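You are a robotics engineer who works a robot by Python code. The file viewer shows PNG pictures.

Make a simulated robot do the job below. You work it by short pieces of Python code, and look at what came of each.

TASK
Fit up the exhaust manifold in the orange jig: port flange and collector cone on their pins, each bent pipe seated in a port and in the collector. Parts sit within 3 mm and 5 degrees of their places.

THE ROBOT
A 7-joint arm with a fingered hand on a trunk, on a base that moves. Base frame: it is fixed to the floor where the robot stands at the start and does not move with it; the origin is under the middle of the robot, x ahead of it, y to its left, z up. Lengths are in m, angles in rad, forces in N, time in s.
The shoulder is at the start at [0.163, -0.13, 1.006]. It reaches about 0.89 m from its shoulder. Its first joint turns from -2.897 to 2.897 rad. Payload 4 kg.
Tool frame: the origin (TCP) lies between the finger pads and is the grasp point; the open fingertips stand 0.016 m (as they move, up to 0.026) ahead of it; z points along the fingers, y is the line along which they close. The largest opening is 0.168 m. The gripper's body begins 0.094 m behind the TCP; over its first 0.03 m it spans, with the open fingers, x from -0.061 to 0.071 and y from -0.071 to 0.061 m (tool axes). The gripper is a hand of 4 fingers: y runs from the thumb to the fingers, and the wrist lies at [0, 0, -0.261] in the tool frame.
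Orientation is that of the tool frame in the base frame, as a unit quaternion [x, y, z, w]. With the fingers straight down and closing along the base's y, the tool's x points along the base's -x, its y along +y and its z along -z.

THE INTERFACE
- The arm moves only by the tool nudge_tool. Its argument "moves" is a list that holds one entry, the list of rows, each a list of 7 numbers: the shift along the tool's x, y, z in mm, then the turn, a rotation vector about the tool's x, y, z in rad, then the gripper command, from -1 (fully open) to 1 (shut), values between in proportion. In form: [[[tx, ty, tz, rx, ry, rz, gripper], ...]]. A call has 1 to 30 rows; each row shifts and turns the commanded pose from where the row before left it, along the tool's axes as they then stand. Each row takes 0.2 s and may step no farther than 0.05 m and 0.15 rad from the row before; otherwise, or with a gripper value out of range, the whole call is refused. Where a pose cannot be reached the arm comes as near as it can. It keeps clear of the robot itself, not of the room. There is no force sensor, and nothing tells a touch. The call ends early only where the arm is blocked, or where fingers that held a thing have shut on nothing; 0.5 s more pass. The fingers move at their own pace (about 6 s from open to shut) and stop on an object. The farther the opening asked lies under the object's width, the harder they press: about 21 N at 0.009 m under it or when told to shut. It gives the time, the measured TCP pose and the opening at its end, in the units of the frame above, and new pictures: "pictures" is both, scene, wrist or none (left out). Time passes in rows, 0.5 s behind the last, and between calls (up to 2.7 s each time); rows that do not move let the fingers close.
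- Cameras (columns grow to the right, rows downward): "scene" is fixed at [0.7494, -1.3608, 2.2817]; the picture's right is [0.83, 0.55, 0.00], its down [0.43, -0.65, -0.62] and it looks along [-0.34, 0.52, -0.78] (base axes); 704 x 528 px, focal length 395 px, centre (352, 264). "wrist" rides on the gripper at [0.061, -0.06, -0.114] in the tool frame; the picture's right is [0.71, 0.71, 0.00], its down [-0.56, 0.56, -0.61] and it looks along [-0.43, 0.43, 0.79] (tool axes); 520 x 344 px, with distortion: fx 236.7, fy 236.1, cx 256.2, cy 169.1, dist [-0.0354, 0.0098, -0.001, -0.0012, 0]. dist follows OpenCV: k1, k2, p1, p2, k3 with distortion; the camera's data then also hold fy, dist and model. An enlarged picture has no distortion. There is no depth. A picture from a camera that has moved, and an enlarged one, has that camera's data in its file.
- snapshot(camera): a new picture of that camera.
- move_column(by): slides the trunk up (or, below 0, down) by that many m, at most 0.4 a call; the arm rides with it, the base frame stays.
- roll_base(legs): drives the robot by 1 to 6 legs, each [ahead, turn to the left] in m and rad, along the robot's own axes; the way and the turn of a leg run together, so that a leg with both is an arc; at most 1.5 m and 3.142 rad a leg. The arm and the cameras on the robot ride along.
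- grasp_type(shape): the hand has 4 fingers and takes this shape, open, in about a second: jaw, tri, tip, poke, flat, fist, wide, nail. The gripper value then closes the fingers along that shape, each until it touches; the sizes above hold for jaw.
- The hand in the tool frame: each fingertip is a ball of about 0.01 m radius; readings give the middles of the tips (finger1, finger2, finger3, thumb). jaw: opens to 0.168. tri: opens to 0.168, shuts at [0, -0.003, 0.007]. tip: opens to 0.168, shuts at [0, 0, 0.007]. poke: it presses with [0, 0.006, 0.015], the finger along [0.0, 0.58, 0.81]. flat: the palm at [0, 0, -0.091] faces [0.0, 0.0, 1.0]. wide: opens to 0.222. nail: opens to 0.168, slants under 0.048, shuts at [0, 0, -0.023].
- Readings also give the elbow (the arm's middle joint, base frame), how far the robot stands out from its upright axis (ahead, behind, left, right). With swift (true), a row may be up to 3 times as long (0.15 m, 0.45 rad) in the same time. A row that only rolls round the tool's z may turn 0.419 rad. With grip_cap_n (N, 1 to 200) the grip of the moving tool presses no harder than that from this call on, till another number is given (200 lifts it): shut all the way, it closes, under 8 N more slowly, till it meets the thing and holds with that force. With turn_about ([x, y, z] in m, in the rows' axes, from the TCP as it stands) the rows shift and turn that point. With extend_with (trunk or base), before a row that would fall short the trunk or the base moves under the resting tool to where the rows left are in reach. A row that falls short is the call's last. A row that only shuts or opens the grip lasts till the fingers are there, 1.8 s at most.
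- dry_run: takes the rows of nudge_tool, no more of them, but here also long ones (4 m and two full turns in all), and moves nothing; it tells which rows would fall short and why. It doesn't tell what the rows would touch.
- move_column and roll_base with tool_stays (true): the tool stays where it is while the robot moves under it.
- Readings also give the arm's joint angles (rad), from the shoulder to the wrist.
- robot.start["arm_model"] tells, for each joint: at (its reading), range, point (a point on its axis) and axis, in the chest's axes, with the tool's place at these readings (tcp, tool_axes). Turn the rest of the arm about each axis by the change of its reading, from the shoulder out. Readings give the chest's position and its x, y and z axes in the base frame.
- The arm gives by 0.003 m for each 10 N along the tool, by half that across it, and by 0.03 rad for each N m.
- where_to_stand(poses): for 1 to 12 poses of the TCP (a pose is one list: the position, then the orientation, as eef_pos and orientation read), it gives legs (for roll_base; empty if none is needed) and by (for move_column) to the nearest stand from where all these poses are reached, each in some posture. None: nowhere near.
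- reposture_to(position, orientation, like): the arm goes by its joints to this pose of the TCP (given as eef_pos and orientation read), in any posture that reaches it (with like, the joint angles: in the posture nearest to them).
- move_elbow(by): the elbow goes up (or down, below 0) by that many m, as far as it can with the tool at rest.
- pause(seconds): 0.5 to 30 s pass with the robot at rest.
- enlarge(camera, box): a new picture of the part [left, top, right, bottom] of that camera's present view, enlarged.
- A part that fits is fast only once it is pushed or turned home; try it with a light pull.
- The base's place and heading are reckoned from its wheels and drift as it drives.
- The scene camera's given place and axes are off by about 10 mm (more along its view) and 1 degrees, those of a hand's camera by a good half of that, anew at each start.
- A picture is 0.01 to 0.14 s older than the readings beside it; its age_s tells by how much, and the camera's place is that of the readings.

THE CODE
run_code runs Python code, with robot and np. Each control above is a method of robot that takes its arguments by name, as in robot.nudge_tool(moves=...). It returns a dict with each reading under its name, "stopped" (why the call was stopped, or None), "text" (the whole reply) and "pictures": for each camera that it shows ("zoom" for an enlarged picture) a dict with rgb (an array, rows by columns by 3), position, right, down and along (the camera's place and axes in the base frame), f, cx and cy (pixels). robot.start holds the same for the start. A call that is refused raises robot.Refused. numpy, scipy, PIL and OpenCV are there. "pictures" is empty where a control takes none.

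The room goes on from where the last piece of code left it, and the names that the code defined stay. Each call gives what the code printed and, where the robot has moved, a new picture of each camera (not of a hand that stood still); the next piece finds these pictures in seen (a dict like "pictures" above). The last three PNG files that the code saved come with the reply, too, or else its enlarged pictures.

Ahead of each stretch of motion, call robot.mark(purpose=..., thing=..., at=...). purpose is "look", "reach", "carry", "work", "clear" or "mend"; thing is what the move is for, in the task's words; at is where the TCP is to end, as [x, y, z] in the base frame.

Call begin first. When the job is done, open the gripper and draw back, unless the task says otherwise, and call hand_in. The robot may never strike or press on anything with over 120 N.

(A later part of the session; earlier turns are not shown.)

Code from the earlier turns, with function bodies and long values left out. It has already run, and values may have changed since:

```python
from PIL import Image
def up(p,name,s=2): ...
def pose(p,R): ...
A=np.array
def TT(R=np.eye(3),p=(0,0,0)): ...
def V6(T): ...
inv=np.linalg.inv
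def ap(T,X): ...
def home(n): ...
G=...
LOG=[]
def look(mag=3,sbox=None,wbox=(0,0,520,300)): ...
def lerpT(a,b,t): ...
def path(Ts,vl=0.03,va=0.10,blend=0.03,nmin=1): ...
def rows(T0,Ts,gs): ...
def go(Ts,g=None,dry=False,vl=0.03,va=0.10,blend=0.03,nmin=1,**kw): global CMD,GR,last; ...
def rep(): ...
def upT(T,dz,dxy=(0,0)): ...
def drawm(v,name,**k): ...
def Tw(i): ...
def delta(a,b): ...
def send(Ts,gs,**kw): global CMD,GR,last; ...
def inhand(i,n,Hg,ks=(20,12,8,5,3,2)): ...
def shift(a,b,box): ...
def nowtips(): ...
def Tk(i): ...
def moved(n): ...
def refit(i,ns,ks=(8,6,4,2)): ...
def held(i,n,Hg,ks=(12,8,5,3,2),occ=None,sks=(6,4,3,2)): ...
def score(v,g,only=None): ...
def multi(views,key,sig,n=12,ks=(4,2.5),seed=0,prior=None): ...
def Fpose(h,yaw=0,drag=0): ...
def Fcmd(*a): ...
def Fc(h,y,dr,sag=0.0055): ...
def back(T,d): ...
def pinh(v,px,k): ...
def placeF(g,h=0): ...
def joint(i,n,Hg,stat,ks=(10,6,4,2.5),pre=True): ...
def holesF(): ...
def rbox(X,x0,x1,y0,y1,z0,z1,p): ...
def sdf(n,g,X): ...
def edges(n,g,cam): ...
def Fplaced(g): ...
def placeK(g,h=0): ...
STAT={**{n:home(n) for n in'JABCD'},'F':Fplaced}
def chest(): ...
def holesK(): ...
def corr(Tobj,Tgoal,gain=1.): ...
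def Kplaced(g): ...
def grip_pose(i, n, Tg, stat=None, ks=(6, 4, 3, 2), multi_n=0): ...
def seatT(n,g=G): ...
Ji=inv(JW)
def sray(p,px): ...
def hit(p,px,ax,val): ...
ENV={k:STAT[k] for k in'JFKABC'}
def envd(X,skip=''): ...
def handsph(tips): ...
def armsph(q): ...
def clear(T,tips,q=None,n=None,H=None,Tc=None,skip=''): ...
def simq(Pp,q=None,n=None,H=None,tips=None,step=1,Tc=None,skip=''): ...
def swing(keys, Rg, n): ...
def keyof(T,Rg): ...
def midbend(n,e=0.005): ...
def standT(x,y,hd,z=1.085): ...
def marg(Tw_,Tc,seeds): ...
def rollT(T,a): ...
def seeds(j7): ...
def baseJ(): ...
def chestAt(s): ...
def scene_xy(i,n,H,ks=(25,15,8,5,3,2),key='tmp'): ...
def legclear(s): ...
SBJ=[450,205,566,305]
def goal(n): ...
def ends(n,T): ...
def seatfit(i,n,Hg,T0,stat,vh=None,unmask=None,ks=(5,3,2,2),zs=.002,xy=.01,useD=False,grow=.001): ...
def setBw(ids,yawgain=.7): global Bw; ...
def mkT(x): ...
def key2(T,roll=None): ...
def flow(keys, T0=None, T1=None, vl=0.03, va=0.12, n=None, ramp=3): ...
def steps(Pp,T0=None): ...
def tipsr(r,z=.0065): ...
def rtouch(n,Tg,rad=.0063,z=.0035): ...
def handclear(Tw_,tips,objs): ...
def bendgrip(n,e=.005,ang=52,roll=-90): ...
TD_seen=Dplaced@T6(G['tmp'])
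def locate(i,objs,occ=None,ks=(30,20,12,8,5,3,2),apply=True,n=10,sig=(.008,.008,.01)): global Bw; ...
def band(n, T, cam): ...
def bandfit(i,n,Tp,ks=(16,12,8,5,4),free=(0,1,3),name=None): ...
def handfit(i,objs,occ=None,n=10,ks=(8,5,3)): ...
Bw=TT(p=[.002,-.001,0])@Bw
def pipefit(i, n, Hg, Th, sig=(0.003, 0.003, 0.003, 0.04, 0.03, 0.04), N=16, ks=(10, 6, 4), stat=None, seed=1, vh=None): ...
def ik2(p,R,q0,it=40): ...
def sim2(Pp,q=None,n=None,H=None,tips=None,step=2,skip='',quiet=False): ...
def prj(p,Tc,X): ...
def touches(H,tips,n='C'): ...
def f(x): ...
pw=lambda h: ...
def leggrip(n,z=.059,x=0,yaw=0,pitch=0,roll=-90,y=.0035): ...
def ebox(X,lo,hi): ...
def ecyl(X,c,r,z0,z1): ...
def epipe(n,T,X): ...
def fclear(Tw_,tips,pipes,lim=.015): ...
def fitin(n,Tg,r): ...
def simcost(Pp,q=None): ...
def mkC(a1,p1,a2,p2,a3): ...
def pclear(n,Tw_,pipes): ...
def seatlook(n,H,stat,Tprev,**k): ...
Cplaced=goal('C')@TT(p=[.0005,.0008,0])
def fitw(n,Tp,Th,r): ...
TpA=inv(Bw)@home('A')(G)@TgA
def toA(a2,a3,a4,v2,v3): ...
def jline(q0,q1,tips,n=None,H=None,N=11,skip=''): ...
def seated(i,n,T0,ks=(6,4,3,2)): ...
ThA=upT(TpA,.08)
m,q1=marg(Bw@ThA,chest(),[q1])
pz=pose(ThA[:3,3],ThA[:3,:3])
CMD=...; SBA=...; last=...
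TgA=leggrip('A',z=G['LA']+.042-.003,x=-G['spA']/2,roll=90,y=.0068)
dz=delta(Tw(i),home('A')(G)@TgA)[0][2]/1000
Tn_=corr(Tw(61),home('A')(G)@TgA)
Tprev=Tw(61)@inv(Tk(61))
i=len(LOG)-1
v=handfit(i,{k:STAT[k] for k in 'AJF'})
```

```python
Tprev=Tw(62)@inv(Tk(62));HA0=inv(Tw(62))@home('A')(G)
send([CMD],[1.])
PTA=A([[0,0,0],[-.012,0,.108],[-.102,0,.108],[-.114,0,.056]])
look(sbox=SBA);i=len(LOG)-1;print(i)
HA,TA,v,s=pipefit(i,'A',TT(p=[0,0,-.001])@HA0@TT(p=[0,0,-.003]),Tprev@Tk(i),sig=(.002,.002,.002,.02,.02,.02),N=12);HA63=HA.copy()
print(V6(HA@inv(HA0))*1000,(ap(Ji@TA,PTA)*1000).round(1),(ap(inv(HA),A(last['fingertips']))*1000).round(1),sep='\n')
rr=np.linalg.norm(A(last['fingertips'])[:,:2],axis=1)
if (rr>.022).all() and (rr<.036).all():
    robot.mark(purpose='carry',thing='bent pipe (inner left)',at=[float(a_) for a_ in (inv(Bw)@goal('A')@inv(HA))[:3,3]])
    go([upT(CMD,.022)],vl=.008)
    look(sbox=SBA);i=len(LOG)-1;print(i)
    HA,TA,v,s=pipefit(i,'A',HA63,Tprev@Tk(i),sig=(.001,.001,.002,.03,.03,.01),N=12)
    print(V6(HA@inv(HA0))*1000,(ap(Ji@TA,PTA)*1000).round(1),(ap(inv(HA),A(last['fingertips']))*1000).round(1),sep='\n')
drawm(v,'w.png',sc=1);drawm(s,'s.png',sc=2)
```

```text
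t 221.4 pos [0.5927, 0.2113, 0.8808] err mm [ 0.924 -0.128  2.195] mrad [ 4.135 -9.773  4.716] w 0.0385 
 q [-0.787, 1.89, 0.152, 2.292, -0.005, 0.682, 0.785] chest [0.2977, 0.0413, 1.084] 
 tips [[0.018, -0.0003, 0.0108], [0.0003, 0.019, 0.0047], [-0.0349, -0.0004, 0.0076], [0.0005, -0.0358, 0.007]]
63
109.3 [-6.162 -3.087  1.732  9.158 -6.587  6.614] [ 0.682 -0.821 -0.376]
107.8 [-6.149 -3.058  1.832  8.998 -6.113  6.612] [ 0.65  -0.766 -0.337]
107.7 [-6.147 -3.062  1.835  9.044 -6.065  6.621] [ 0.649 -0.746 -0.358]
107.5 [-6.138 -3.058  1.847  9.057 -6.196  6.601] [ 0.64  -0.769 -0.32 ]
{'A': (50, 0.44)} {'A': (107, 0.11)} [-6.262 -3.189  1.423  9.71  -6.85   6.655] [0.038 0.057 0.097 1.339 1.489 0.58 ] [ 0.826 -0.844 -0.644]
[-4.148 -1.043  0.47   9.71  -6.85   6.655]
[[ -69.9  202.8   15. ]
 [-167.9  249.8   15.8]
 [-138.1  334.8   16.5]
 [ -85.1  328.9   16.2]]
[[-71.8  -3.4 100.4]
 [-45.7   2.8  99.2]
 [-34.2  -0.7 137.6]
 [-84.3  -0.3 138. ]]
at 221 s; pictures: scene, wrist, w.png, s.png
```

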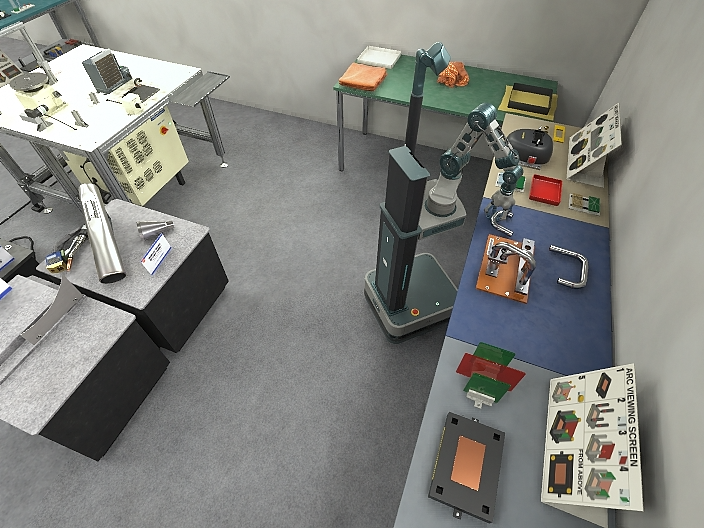

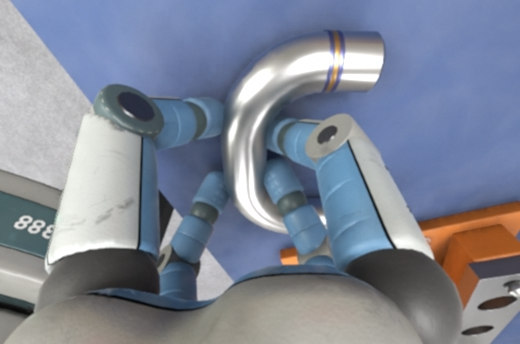

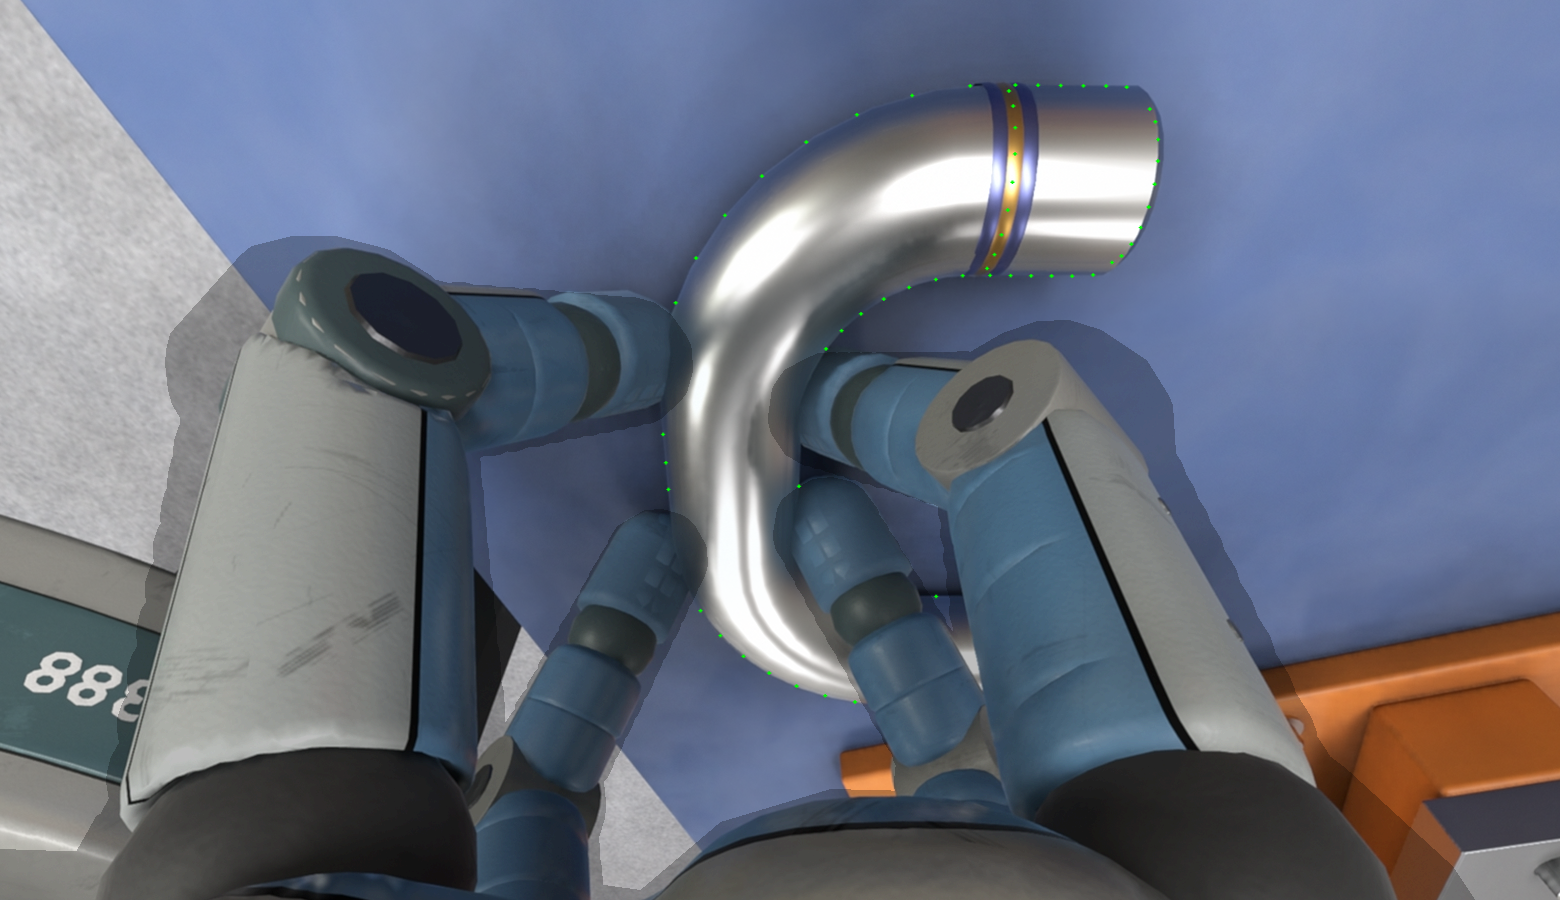

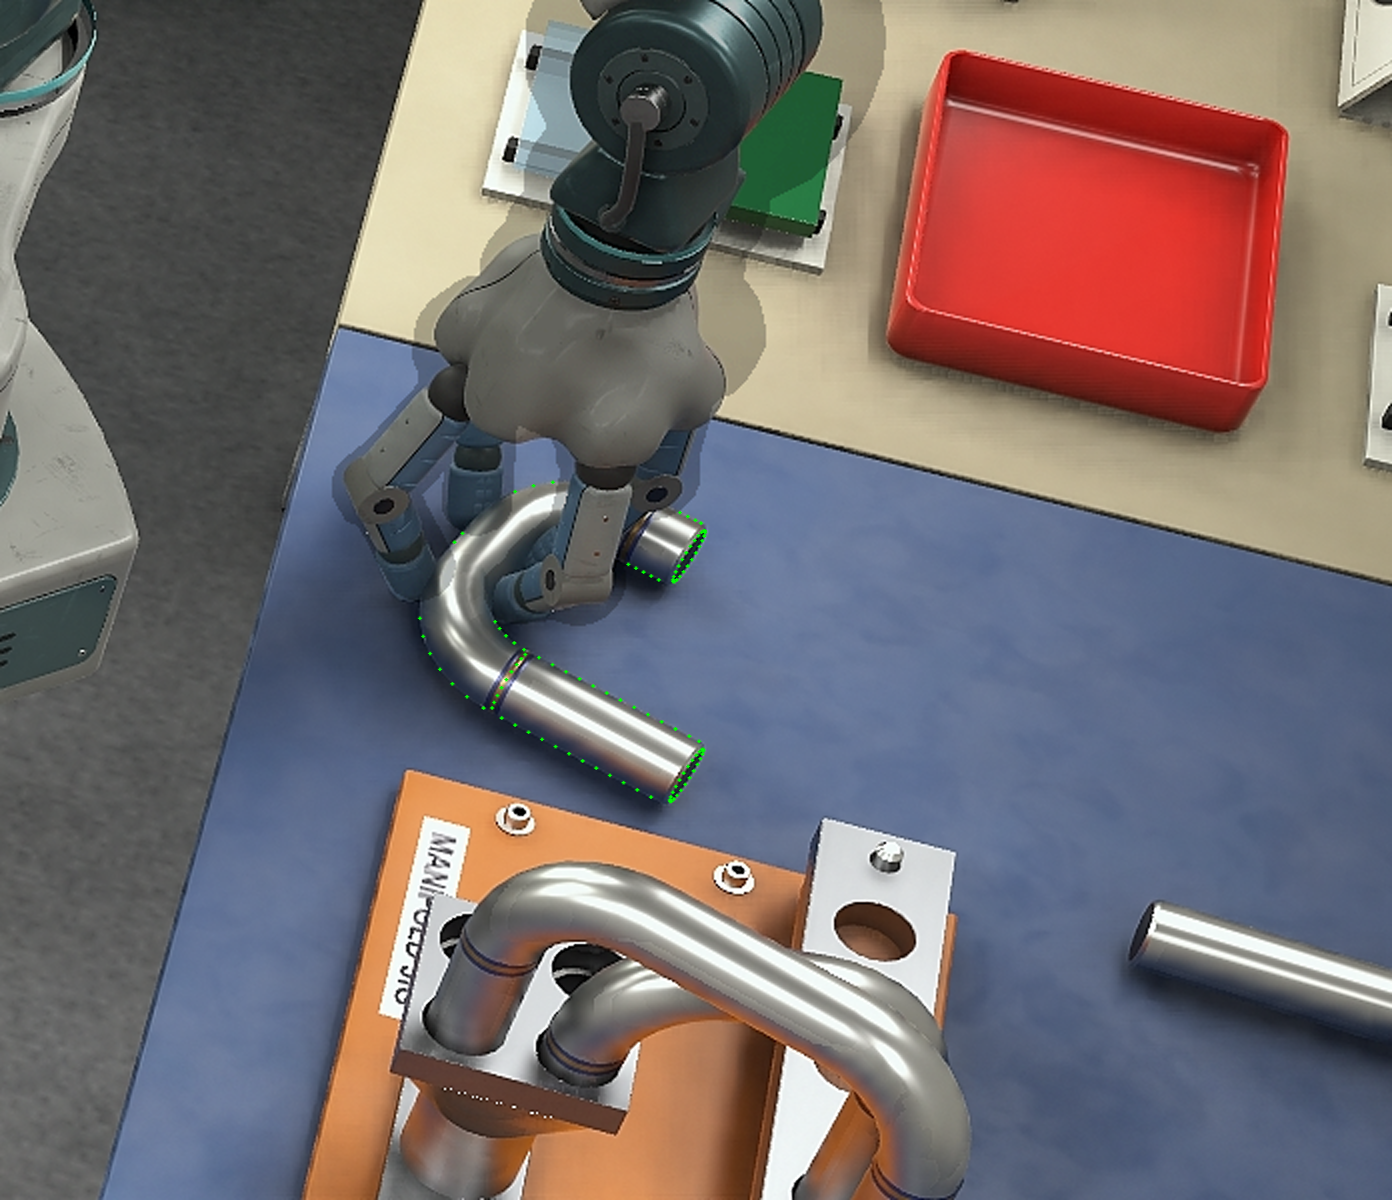

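```python
robot.mark(purpose='carry',thing='bent pipe (inner left)',at=[float(a_) for a_ in (inv(Bw)@goal('A')@inv(HA))[:3,3]])
send([CMD]+path([CMD,upT(CMD,.024)],vl=.008),1.,grip_cap_n=15)
look(sbox=SBA);i=len(LOG)-1;print(i)
HA,TA,v,s=pipefit(i,'A',HA63,Tprev@Tk(i),sig=(.0015,.0015,.002,.04,.04,.02),N=12)
print(V6(HA@inv(HA0))*1000,(ap(Ji@TA,PTA)*1000).round(1),(ap(inv(HA),A(last['fingertips']))*1000).round(1),sep='\n')
drawm(v,'w.png',sc=1);drawm(s,'s.png',sc=2)
```

```text
t 223.3 pos [0.591, 0.2105, 0.903] err mm [-0.776 -0.928  0.395] mrad [ 1.004 -0.285  2.794] w 0.0392 
 q [-0.782, 1.883, 0.093, 2.271, 0.002, 0.771, 0.782] chest [0.2977, 0.0412, 1.084] 
 tips [[0.018, -0.0003, 0.0108], [0.0006, 0.0192, 0.0056], [-0.0349, -0.0004, 0.0076], [0.0005, -0.0358, 0.007]]
64
111.5 [  0.108   0.16    0.097  19.998 -11.744  -0.912] [-1.245 -0.477 -0.743]
110.5 [  0.097   0.162   0.123  19.395 -11.304  -0.816] [-1.238 -0.4   -0.832]
110.5 [  0.096   0.204   0.198  18.821 -10.869  -0.906] [-1.274 -0.378 -0.803]
110.4 [  0.08    0.214   0.219  18.722 -10.727  -0.781] [-1.263 -0.364 -0.782]
{'A': (51, 0.53)} {'A': (106, 0.07)} [  0.161   0.133   0.112  19.219 -11.391  -0.52 ] [0.041 0.064 0.095 1.375 1.559 0.595] [-1.229 -0.792 -0.513]
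[ -3.993  -0.916   0.515  28.888 -18.308   6.125]
[[ -71.7  202.    34.1]
 [-169.6  248.9   38. ]
 [-139.9  333.9   38.6]
 [ -86.9  328.    36.9]]
[[-71.7  -3.1 100.4]
 [-45.7   2.4  98.9]
 [-34.2  -1.  137.7]
 [-84.3  -0.8 138. ]]
at 223 s; pictures: scene, wrist, w.png, s.png
```

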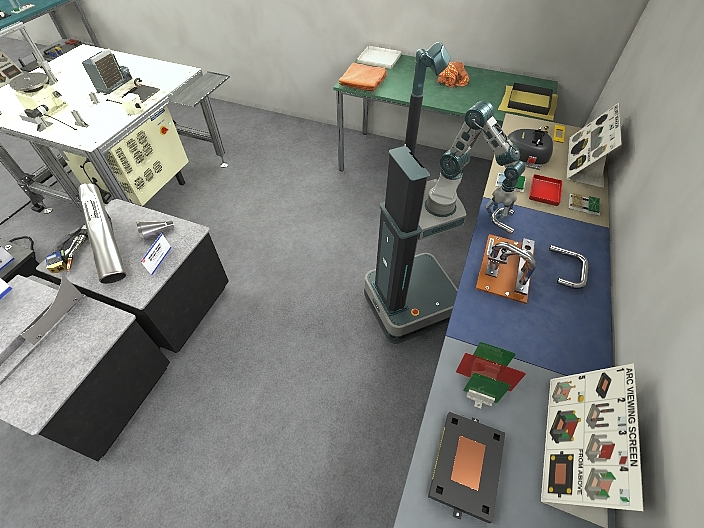

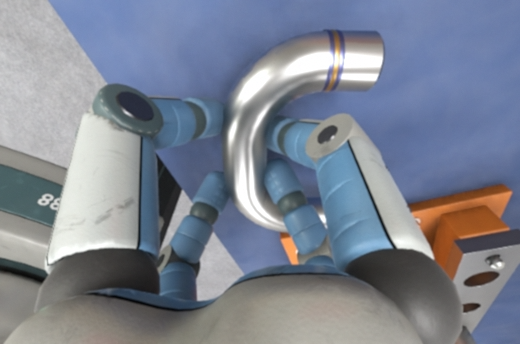

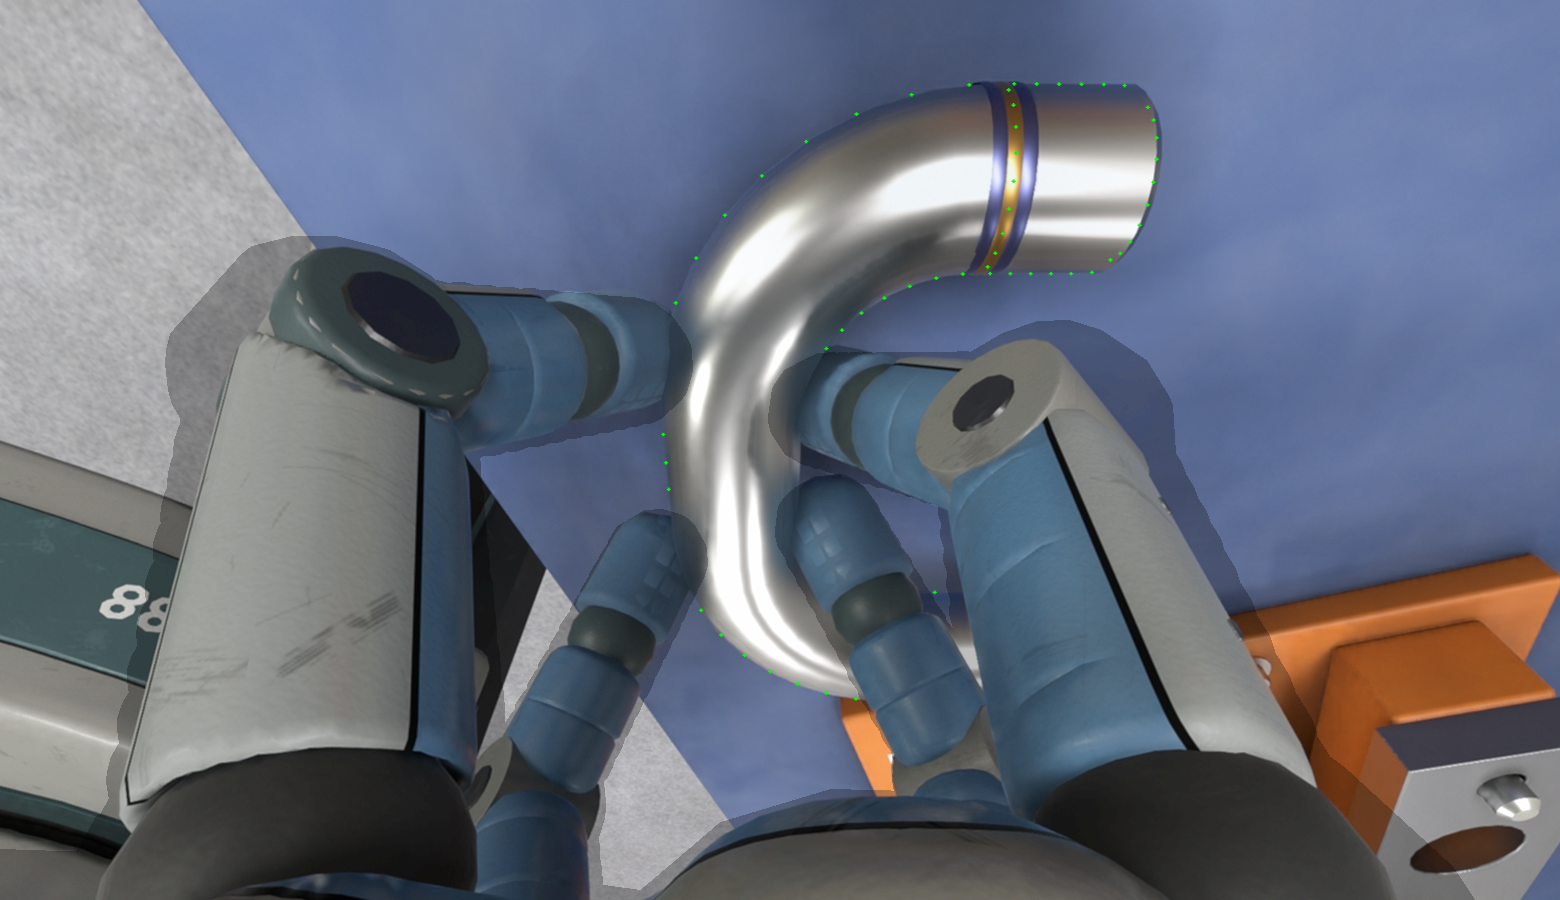

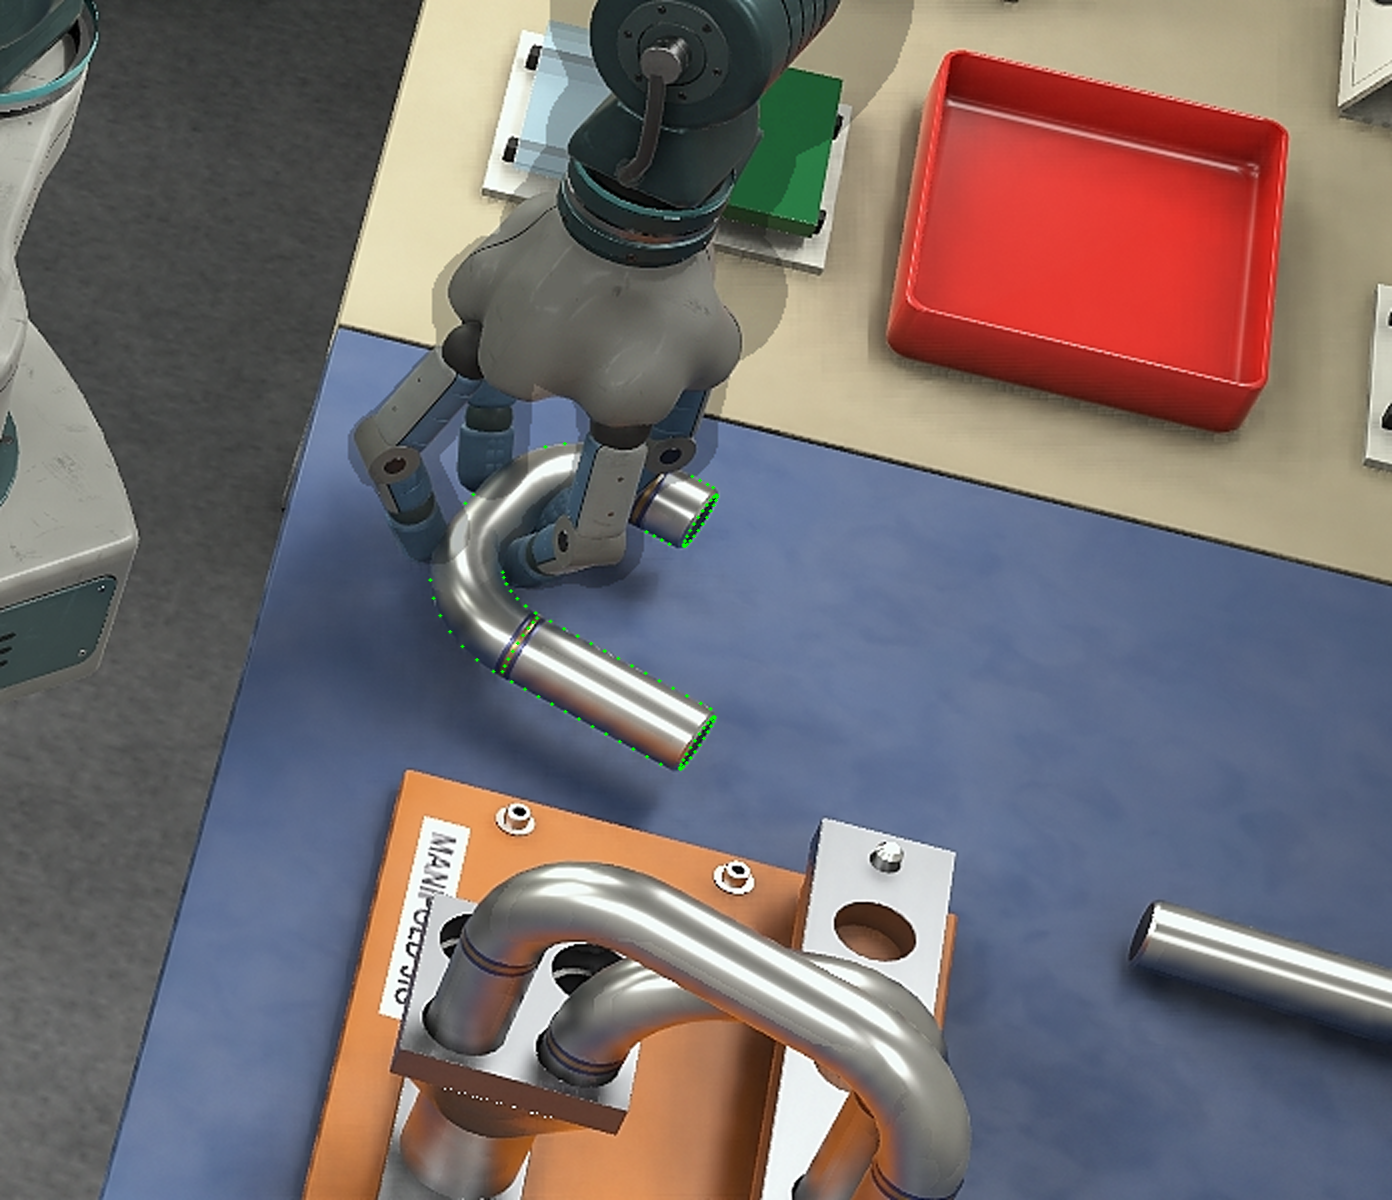

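```python
HA64=HA.copy();HA=lerpT(HA63,HA64,.2)
Bw=TT(p=[-.0005,.0015,0])@Bw
Tse=inv(Bw)@goal('A')@inv(HA);kg=key2(Tse);kc=key2(CMD,200);print(kc,kg,inv(HA)[:3,3])
pp={'D':TD_seen,'C':Cplaced}
print([fclear(upT(Bw@Tse,dz),tp,pp) for dz,tp in((0,last['fingertips']),(.002,tipsr(.03)),(.0038,tipsr(.038)))],[pclear('A',upT(goal('A'),dz),pp) for dz in(0,.014,.024)])
kc[3]=(kc[3]+180)%360-180;kc[4]=0
for a1,a2,r1,r2 in((-70,-62,172,110),(-60,-55,180,115),(-80,-66,160,105)):
    kc2=kc+A([0,0,0,1,0,1])*(a1-kc[3])
    P_=flow([kc2,[-.14,.265,.115,a1,12,r1],[-.10,.16,.195,a2,52,r2],kg+[-.02,.05,.042,1,-7,2],kg+[-.003,.007,.024,0,0,0]],CMD,vl=.022,va=.105);steps(P_);sim2(P_+[upT(Tse,.018),Tse],None,'A',HA,skip='A',step=3)
```

```text
[ -0.156   0.296   0.045 -89.115   0.241 200.   ] [ -0.057   0.019   0.153 -66.081  88.856  89.61 ] [-0.059  0.007  0.113]
[{'K': (13.0, '0.22')}, {'K': (7.4, '0.23')}, {'K': (4.4, '0.24')}] [{'D': 28.1, 'C': 11.3}, {'D': 28.2, 'C': 11.0}, {'D': 28.2, 'C': 10.9}]
32 rows; max 21.6 0.104
0 [-0.155  0.295  0.048] [-0.78  1.88  0.09  2.26  0.01  0.78  0.75] 0.0 hand:table 27 arm:table 122 pipe:table 26 self 228
3 [-0.151  0.288  0.072] [-0.82  1.88  0.05  2.21  0.07  0.84  0.47] 0.0 hand:table 50 arm:table 128 pipe:table 48 self 228
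6 [-0.145  0.276  0.097] [-0.86  1.86  0.01  2.16  0.18  0.88  0.14] 0.0 hand:table 75 arm:table 134 pipe:F 56 self 231
9 [-0.138  0.261  0.121] [-0.89  1.83 -0.    2.11  0.32  0.88 -0.21] 0.0 hand:F 86 arm:table 141 pipe:F 58 self 237
12 [-0.13   0.243  0.144] [-0.93  1.79 -0.01  2.08  0.48  0.84 -0.56] 0.0 hand:F 77 arm:table 146 pipe:F 78 self 239
15 [-0.122  0.223  0.166] [-0.96  1.76 -0.02  2.08  0.62  0.75 -0.89] 0.0 hand:F 90 arm:table 151 pipe:F 89 self 244
18 [-0.113  0.199  0.184] [-1.    1.75 -0.03  2.11  0.72  0.6  -1.17] 0.0 hand:F 101 arm:table 152 pipe:F 90 self 251
21 [-0.103  0.169  0.194] [-1.03  1.76  0.01  2.18  0.8   0.36 -1.37] 0.0 hand:J 105 arm:table 152 pipe:F 73 self 260
24 [-0.093  0.131  0.195] [-1.04  1.77  0.14  2.27  0.93  0.03 -1.41] 0.0 hand:K 89 arm:table 152 pipe:F 43 self 264
27 [-0.081  0.083  0.195] [-0.99  1.78  0.43  2.28  1.17 -0.32 -1.28] 0.0 hand:K 58 arm:left 149 pipe:J 19 self 260
30 [-0.063  0.032  0.18 ] [-0.9   1.83  0.73  2.14  1.36 -0.55 -1.13] 0.0 hand:K 28 arm:left 79 pipe:K 5 self 253
33 [-0.057  0.019  0.153] [-0.99  1.95  0.88  1.99  1.36 -0.57 -1.13] 0.0 hand:K 7 arm:left 65 pipe:F -20 self 252
max joint step [0.09 0.07 0.12 0.09 0.09 0.12 0.12] end [-0.99  1.95  0.88  1.99  1.36 -0.57 -1.13] 0.0
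33 rows; max 21.5 0.103
0 [-0.155  0.295  0.048] [-0.78  1.88  0.09  2.26  0.01  0.78  0.75] 0.0 hand:table 27 arm:table 122 pipe:table 26 self 228
3 [-0.151  0.288  0.071] [-0.82  1.89  0.04  2.22  0.05  0.83  0.47] 0.0 hand:table 49 arm:table 128 pipe:table 48 self 228
6 [-0.146  0.277  0.095] [-0.86  1.89  0.    2.18  0.14  0.86  0.15] 0.0 hand:table 73 arm:table 135 pipe:F 57 self 231
9 [-0.139  0.263  0.118] [-0.9   1.88 -0.02  2.15  0.25  0.85 -0.19] 0.0 hand:J 87 arm:table 142 pipe:F 55 self 237
12 [-0.131  0.246  0.141] [-0.95  1.86 -0.05  2.12  0.38  0.81 -0.52] 0.0 hand:F 77 arm:table 149 pipe:F 76 self 241
15 [-0.123  0.226  0.163] [-0.99  1.85 -0.07  2.12  0.5   0.72 -0.84] 0.0 hand:F 90 arm:table 152 pipe:F 91 self 246
18 [-0.114  0.202  0.182] [-1.03  1.85 -0.08  2.15  0.6   0.56 -1.11] 0.0 hand:F 99 arm:table 152 pipe:F 96 self 252
21 [-0.104  0.174  0.194] [-1.07  1.87 -0.06  2.22  0.67  0.33 -1.33] 0.0 hand:J 103 arm:table 152 pipe:F 84 self 260
24 [-0.095  0.14   0.195] [-1.09  1.87  0.05  2.3   0.79  0.02 -1.43] 0.0 hand:K 90 arm:table 155 pipe:F 52 self 264
27 [-0.085  0.1    0.195] [-1.04  1.81  0.31  2.3   1.07 -0.25 -1.33] 0.0 hand:K 68 arm:table 152 pipe:J 24 self 262
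30 [-0.068  0.044  0.186] [-0.94  1.83  0.66  2.17  1.32 -0.5  -1.17] 0.0 hand:K 39 arm:left 95 pipe:K 11 self 255
33 [-0.057  0.019  0.171] [-0.9   1.87  0.79  2.08  1.36 -0.59 -1.13] 0.0 hand:K 14 arm:left 66 pipe:K -4 self 252
34 [-0.057  0.019  0.153] [-0.99  1.95  0.88  1.99  1.36 -0.57 -1.13] 0.0 hand:K 7 arm:left 65 pipe:F -20 self 252
max joint step [0.09 0.07 0.12 0.09 0.1  0.11 0.11] end [-0.99  1.95  0.88  1.99  1.36 -0.57 -1.13] 0.0
32 rows; max 21.5 0.103
0 [-0.155  0.296  0.048] [-0.78  1.88  0.09  2.26  0.01  0.78  0.75] 0.0 hand:table 27 arm:table 122 pipe:table 26 self 228
3 [-0.151  0.289  0.07 ] [-0.81  1.87  0.06  2.21  0.07  0.84  0.47] 0.0 hand:table 48 arm:table 127 pipe:table 46 self 227
6 [-0.146  0.278  0.094] [-0.85  1.85  0.03  2.15  0.18  0.89  0.14] 0.0 hand:table 71 arm:table 133 pipe:F 58 self 229
9 [-0.139  0.263  0.118] [-0.88  1.8   0.03  2.09  0.35  0.92 -0.22] 0.0 hand:J 88 arm:table 138 pipe:F 53 self 233
12 [-0.131  0.245  0.142] [-0.9   1.74  0.03  2.04  0.54  0.89 -0.59] 0.0 hand:F 77 arm:table 141 pipe:F 73 self 237
15 [-0.123  0.226  0.163] [-0.92  1.7   0.02  2.03  0.69  0.81 -0.93] 0.0 hand:F 93 arm:table 145 pipe:F 85 self 240
18 [-0.114  0.203  0.182] [-0.95  1.68  0.01  2.06  0.79  0.67 -1.21] 0.0 hand:F 99 arm:table 150 pipe:F 86 self 248
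21 [-0.104  0.172  0.194] [-0.99  1.69  0.03  2.14  0.86  0.43 -1.41] 0.0 hand:J 105 arm:table 152 pipe:F 70 self 258
24 [-0.093  0.133  0.195] [-1.    1.71  0.16  2.24  0.97  0.08 -1.43] 0.0 hand:K 90 arm:table 152 pipe:F 40 self 264
27 [-0.081  0.083  0.195] [-0.97  1.76  0.43  2.29  1.18 -0.31 -1.27] 0.0 hand:K 59 arm:left 148 pipe:J 19 self 260
30 [-0.063  0.032  0.18 ] [-0.89  1.82  0.73  2.15  1.37 -0.55 -1.12] 0.0 hand:K 28 arm:left 78 pipe:K 5 self 253
33 [-0.057  0.019  0.153] [-0.99  1.95  0.88  1.99  1.36 -0.57 -1.13] 0.0 hand:K 7 arm:left 65 pipe:F -20 self 252
max joint step [0.09 0.07 0.12 0.09 0.08 0.13 0.12] end [-0.99  1.95  0.88  1.99  1.36 -0.57 -1.13] 0.0
at 223 s; pictures: none, as the robot has not moved
```

```python
import inspect
kc2=kc+A([0,0,0,1,0,1])*(-70-kc[3])
P_=flow([kc2,[-.14,.265,.115,-70,12,172],[-.10,.16,.195,-62,52,110],kg+[-.02,.05,.042,1,-7,2],kg+[-.003,.007,.024,0,0,0]],CMD,vl=.022,va=.105,n=30)
print(steps([CMD]+P_) if False else '')
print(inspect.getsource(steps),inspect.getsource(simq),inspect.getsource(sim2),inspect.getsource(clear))
print(robot.dry_run(moves=[rows(CMD,P_,1.)])['text'])
print(ENV.keys(),STAT.keys())
```

```text
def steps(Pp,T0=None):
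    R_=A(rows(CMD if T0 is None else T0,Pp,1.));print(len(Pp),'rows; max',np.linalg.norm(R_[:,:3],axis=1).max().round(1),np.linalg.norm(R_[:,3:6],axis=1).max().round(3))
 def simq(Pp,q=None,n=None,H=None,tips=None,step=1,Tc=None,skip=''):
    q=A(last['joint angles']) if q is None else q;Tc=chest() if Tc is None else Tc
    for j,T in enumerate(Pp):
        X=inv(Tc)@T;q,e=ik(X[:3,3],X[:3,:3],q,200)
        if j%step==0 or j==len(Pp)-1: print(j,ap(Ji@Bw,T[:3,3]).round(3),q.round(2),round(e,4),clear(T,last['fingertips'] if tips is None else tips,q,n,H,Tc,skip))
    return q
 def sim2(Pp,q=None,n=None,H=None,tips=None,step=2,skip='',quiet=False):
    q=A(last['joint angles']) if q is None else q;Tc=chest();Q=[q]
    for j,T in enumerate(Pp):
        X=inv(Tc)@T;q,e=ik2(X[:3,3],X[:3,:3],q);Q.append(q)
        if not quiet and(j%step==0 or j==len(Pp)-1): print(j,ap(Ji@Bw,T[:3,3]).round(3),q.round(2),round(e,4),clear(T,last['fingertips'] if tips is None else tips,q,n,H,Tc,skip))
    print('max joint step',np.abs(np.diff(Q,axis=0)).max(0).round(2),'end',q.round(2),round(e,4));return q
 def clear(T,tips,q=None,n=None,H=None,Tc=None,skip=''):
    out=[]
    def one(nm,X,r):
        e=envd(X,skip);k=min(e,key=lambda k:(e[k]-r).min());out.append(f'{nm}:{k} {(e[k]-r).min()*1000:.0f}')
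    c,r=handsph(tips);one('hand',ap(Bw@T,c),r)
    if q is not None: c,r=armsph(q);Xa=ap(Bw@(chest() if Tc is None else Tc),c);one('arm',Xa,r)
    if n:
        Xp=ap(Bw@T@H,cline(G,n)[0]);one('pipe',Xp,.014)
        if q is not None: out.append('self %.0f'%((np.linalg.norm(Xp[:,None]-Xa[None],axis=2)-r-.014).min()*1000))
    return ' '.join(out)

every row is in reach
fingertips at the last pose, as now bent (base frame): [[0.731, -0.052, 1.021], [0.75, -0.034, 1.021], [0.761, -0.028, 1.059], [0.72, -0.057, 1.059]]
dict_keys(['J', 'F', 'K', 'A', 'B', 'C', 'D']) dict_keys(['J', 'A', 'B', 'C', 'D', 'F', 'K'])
at 223 s; pictures: scene, wrist
```

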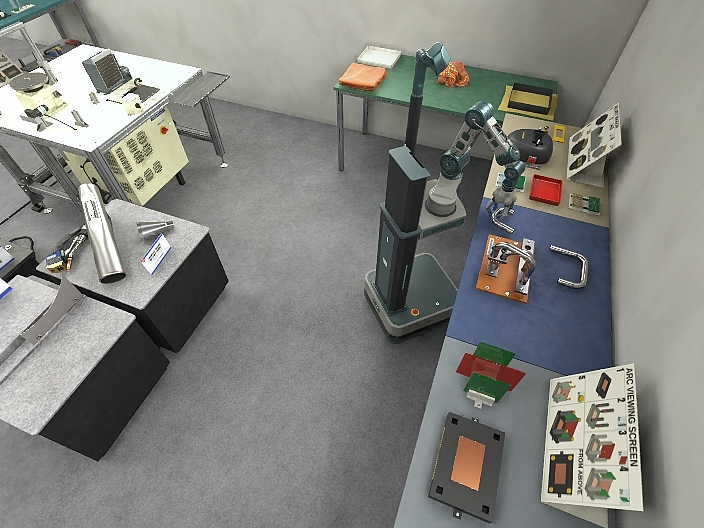

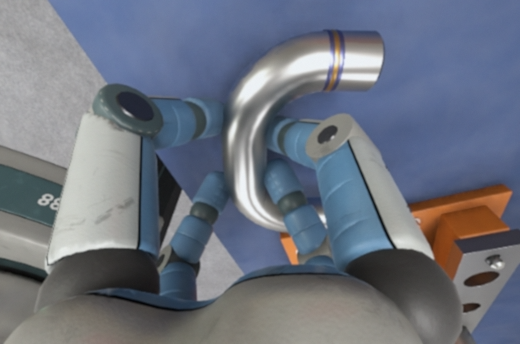

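```python
steps(P_);q=simq(P_,n='A',H=HA,step=2,skip='A')
```

```text
30 rows; max 23.1 0.111
0 [-0.155  0.295  0.049] [-0.78  1.88  0.09  2.26  0.01  0.78  0.75] 0.0 hand:table 27 arm:table 122 pipe:table 27 self 228
2 [-0.152  0.291  0.065] [-0.81  1.88  0.06  2.23  0.04  0.82  0.56] 0.0 hand:table 43 arm:table 126 pipe:table 42 self 228
4 [-0.149  0.283  0.083] [-0.83  1.87  0.03  2.19  0.11  0.86  0.33] 0.0 hand:table 61 arm:table 131 pipe:J 55 self 229
6 [-0.144  0.274  0.101] [-0.86  1.86  0.01  2.15  0.19  0.88  0.09] 0.0 hand:J 75 arm:table 135 pipe:F 56 self 232
8 [-0.139  0.263  0.118] [-0.89  1.83 -0.    2.12  0.3   0.88 -0.16] 0.0 hand:J 88 arm:table 140 pipe:F 55 self 236
10 [-0.134  0.251  0.134] [-0.91  1.81 -0.01  2.09  0.42  0.86 -0.41] 0.0 hand:F 80 arm:table 144 pipe:F 71 self 239
12 [-0.128  0.238  0.151] [-0.94  1.78 -0.02  2.08  0.53  0.82 -0.66] 0.0 hand:F 84 arm:table 148 pipe:F 83 self 240
14 [-0.122  0.223  0.166] [-0.96  1.76 -0.02  2.08  0.62  0.75 -0.89] 0.0 hand:F 90 arm:table 151 pipe:F 89 self 244
16 [-0.116  0.206  0.18 ] [-0.99  1.75 -0.03  2.09  0.7   0.65 -1.1 ] 0.0 hand:F 97 arm:table 152 pipe:F 91 self 249
18 [-0.109  0.187  0.19 ] [-1.01  1.76 -0.02  2.13  0.76  0.51 -1.27] 0.0 hand:F 107 arm:table 152 pipe:F 86 self 255
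20 [-0.101  0.164  0.195] [-1.03  1.77  0.02  2.19  0.82  0.31 -1.39] 0.0 hand:J 105 arm:table 152 pipe:F 67 self 261
22 [-0.094  0.137  0.195] [-1.04  1.77  0.12  2.26  0.91  0.08 -1.41] 0.0 hand:K 89 arm:table 152 pipe:F 46 self 264
24 [-0.087  0.106  0.195] [-1.02  1.77  0.29  2.29  1.06 -0.17 -1.35] 0.0 hand:K 75 arm:table 152 pipe:J 25 self 263
26 [-0.076  0.065  0.195] [-0.96  1.8   0.53  2.25  1.25 -0.41 -1.22] 0.0 hand:K 51 arm:left 126 pipe:K 18 self 258
28 [-0.063  0.032  0.18 ] [-0.9   1.83  0.73  2.14  1.36 -0.55 -1.13] 0.0 hand:K 28 arm:left 79 pipe:K 5 self 253
29 [-0.06   0.026  0.177] [-0.89  1.84  0.76  2.12  1.38 -0.57 -1.11] 0.0 hand:K 21 arm:left 71 pipe:K 2 self 252
at 223 s; pictures: none, as the robot has not moved
```

```python
robot.mark(purpose='carry',thing='bent pipe (inner left)',at=[float(x) for x in Tse[:3,3]])
ok=send(P_,1.)
look(sbox=SBJ,wbox=(0,0,520,344));i=len(LOG)-1;print(i)
Hi,v_=inhand(i,'A',HA,ks=(8,5,3,2))
```

```text
t 229.8 pos [0.7357, -0.0374, 1.0335] err mm [-0.221 -0.933 -0.46 ] mrad [-0.336 -1.137  1.495] w 0.0391 
 q [-0.951, 1.894, 0.784, 2.073, 1.365, -0.559, -1.138] chest [0.2982, 0.0402, 1.0852] 
 tips [[0.018, -0.0003, 0.0108], [0.0006, 0.0192, 0.0056], [-0.0355, 0.0003, 0.0058], [0.0005, -0.0358, 0.007]]
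65
in hand change [ -1.145  -1.108  -0.787 -14.354   8.921   0.464] sd [0.161 0.347 0.127 3.282 1.616 1.678] {'A': (53, 0.35)}
at 230 s; pictures: scene, wrist, 1282_zoom.png, 1283_zoom.png, 1284_zoom.png
```

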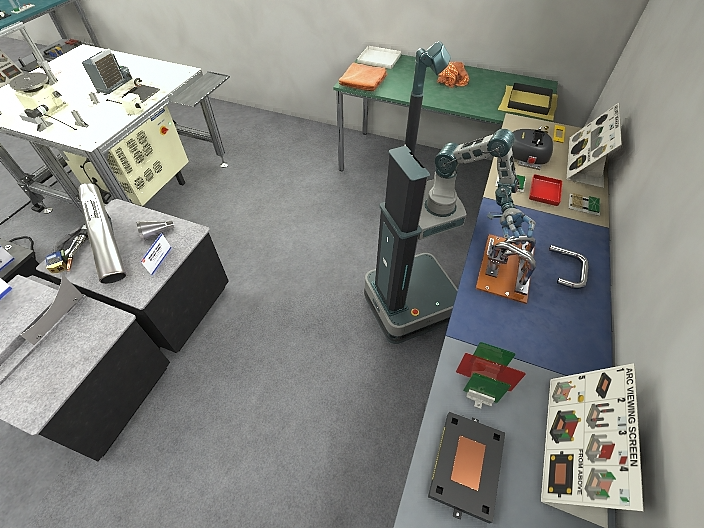

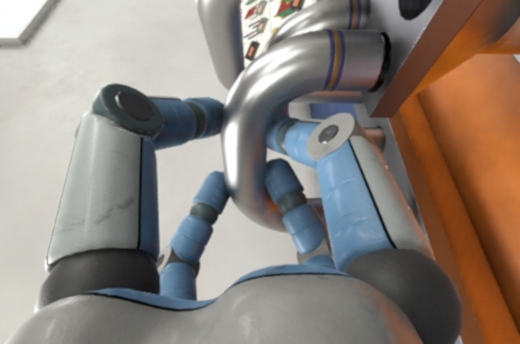

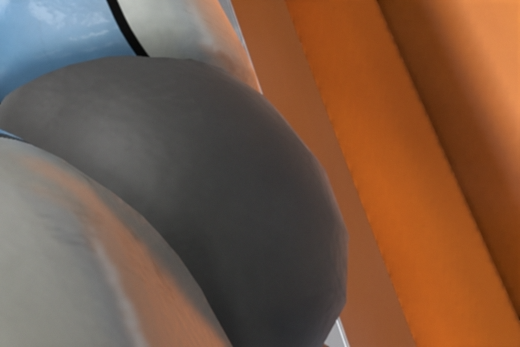

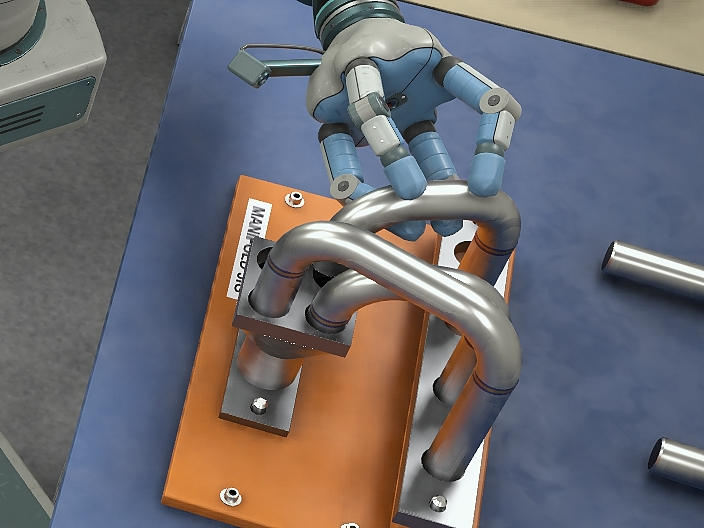

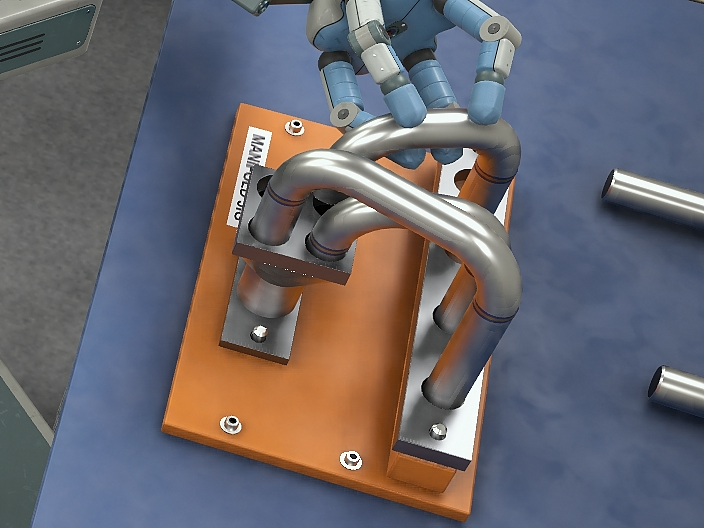

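```python
stat={k:STAT[k] for k in 'JFKDC'}
v=handfit(i,stat,occ={'A':lambda g:Tk(i)@Hi})
H,T,v,s=seatfit(i,'A',Hi,Tw(i),stat,useD=True,xy=.003)
ends('A',T);ends('A',Tk(i)@HA)
drawm(v,'w.png',sc=1);drawm(s,'s.png',sc=3);Image.open('s.png').crop((550,250,1750,1450)).save('s.png')
```

```text
w65 score 59.9 change [ 4.589 -0.291 -3.373 -0.059  0.747  3.587]
{'F': (13, 0.26), 'K': (42, 0.55), 'D': (38, 0.27), 'C': (11, 1.13)} hand vs kin [-3.371  0.657 -4.68 ] [ 3.487 -0.318  0.197]
[{'F': (14, 0.54), 'K': (39, 0.54), 'D': (41, 0.33), 'C': (11, 1.02), 'A': (52, 0.32)}, {'A': (40, 0.33)}] 
 hand vs kin [-3.302  0.599 -4.798] [ 2.503 -0.76   0.535] in hand [-0.035 -0.26  -0.04  -2.947  0.169  0.371]
A long end [-3.83  7.45 19.74] short end [-3.47  8.06 20.45] tilt [-17.4   6.3   3.3]
A long end [-0.57  6.19 25.25] short end [-0.6   6.07 25.17] tilt [-1.7 -0.6  1.9]
at 230 s; pictures: w.png, s.png
```

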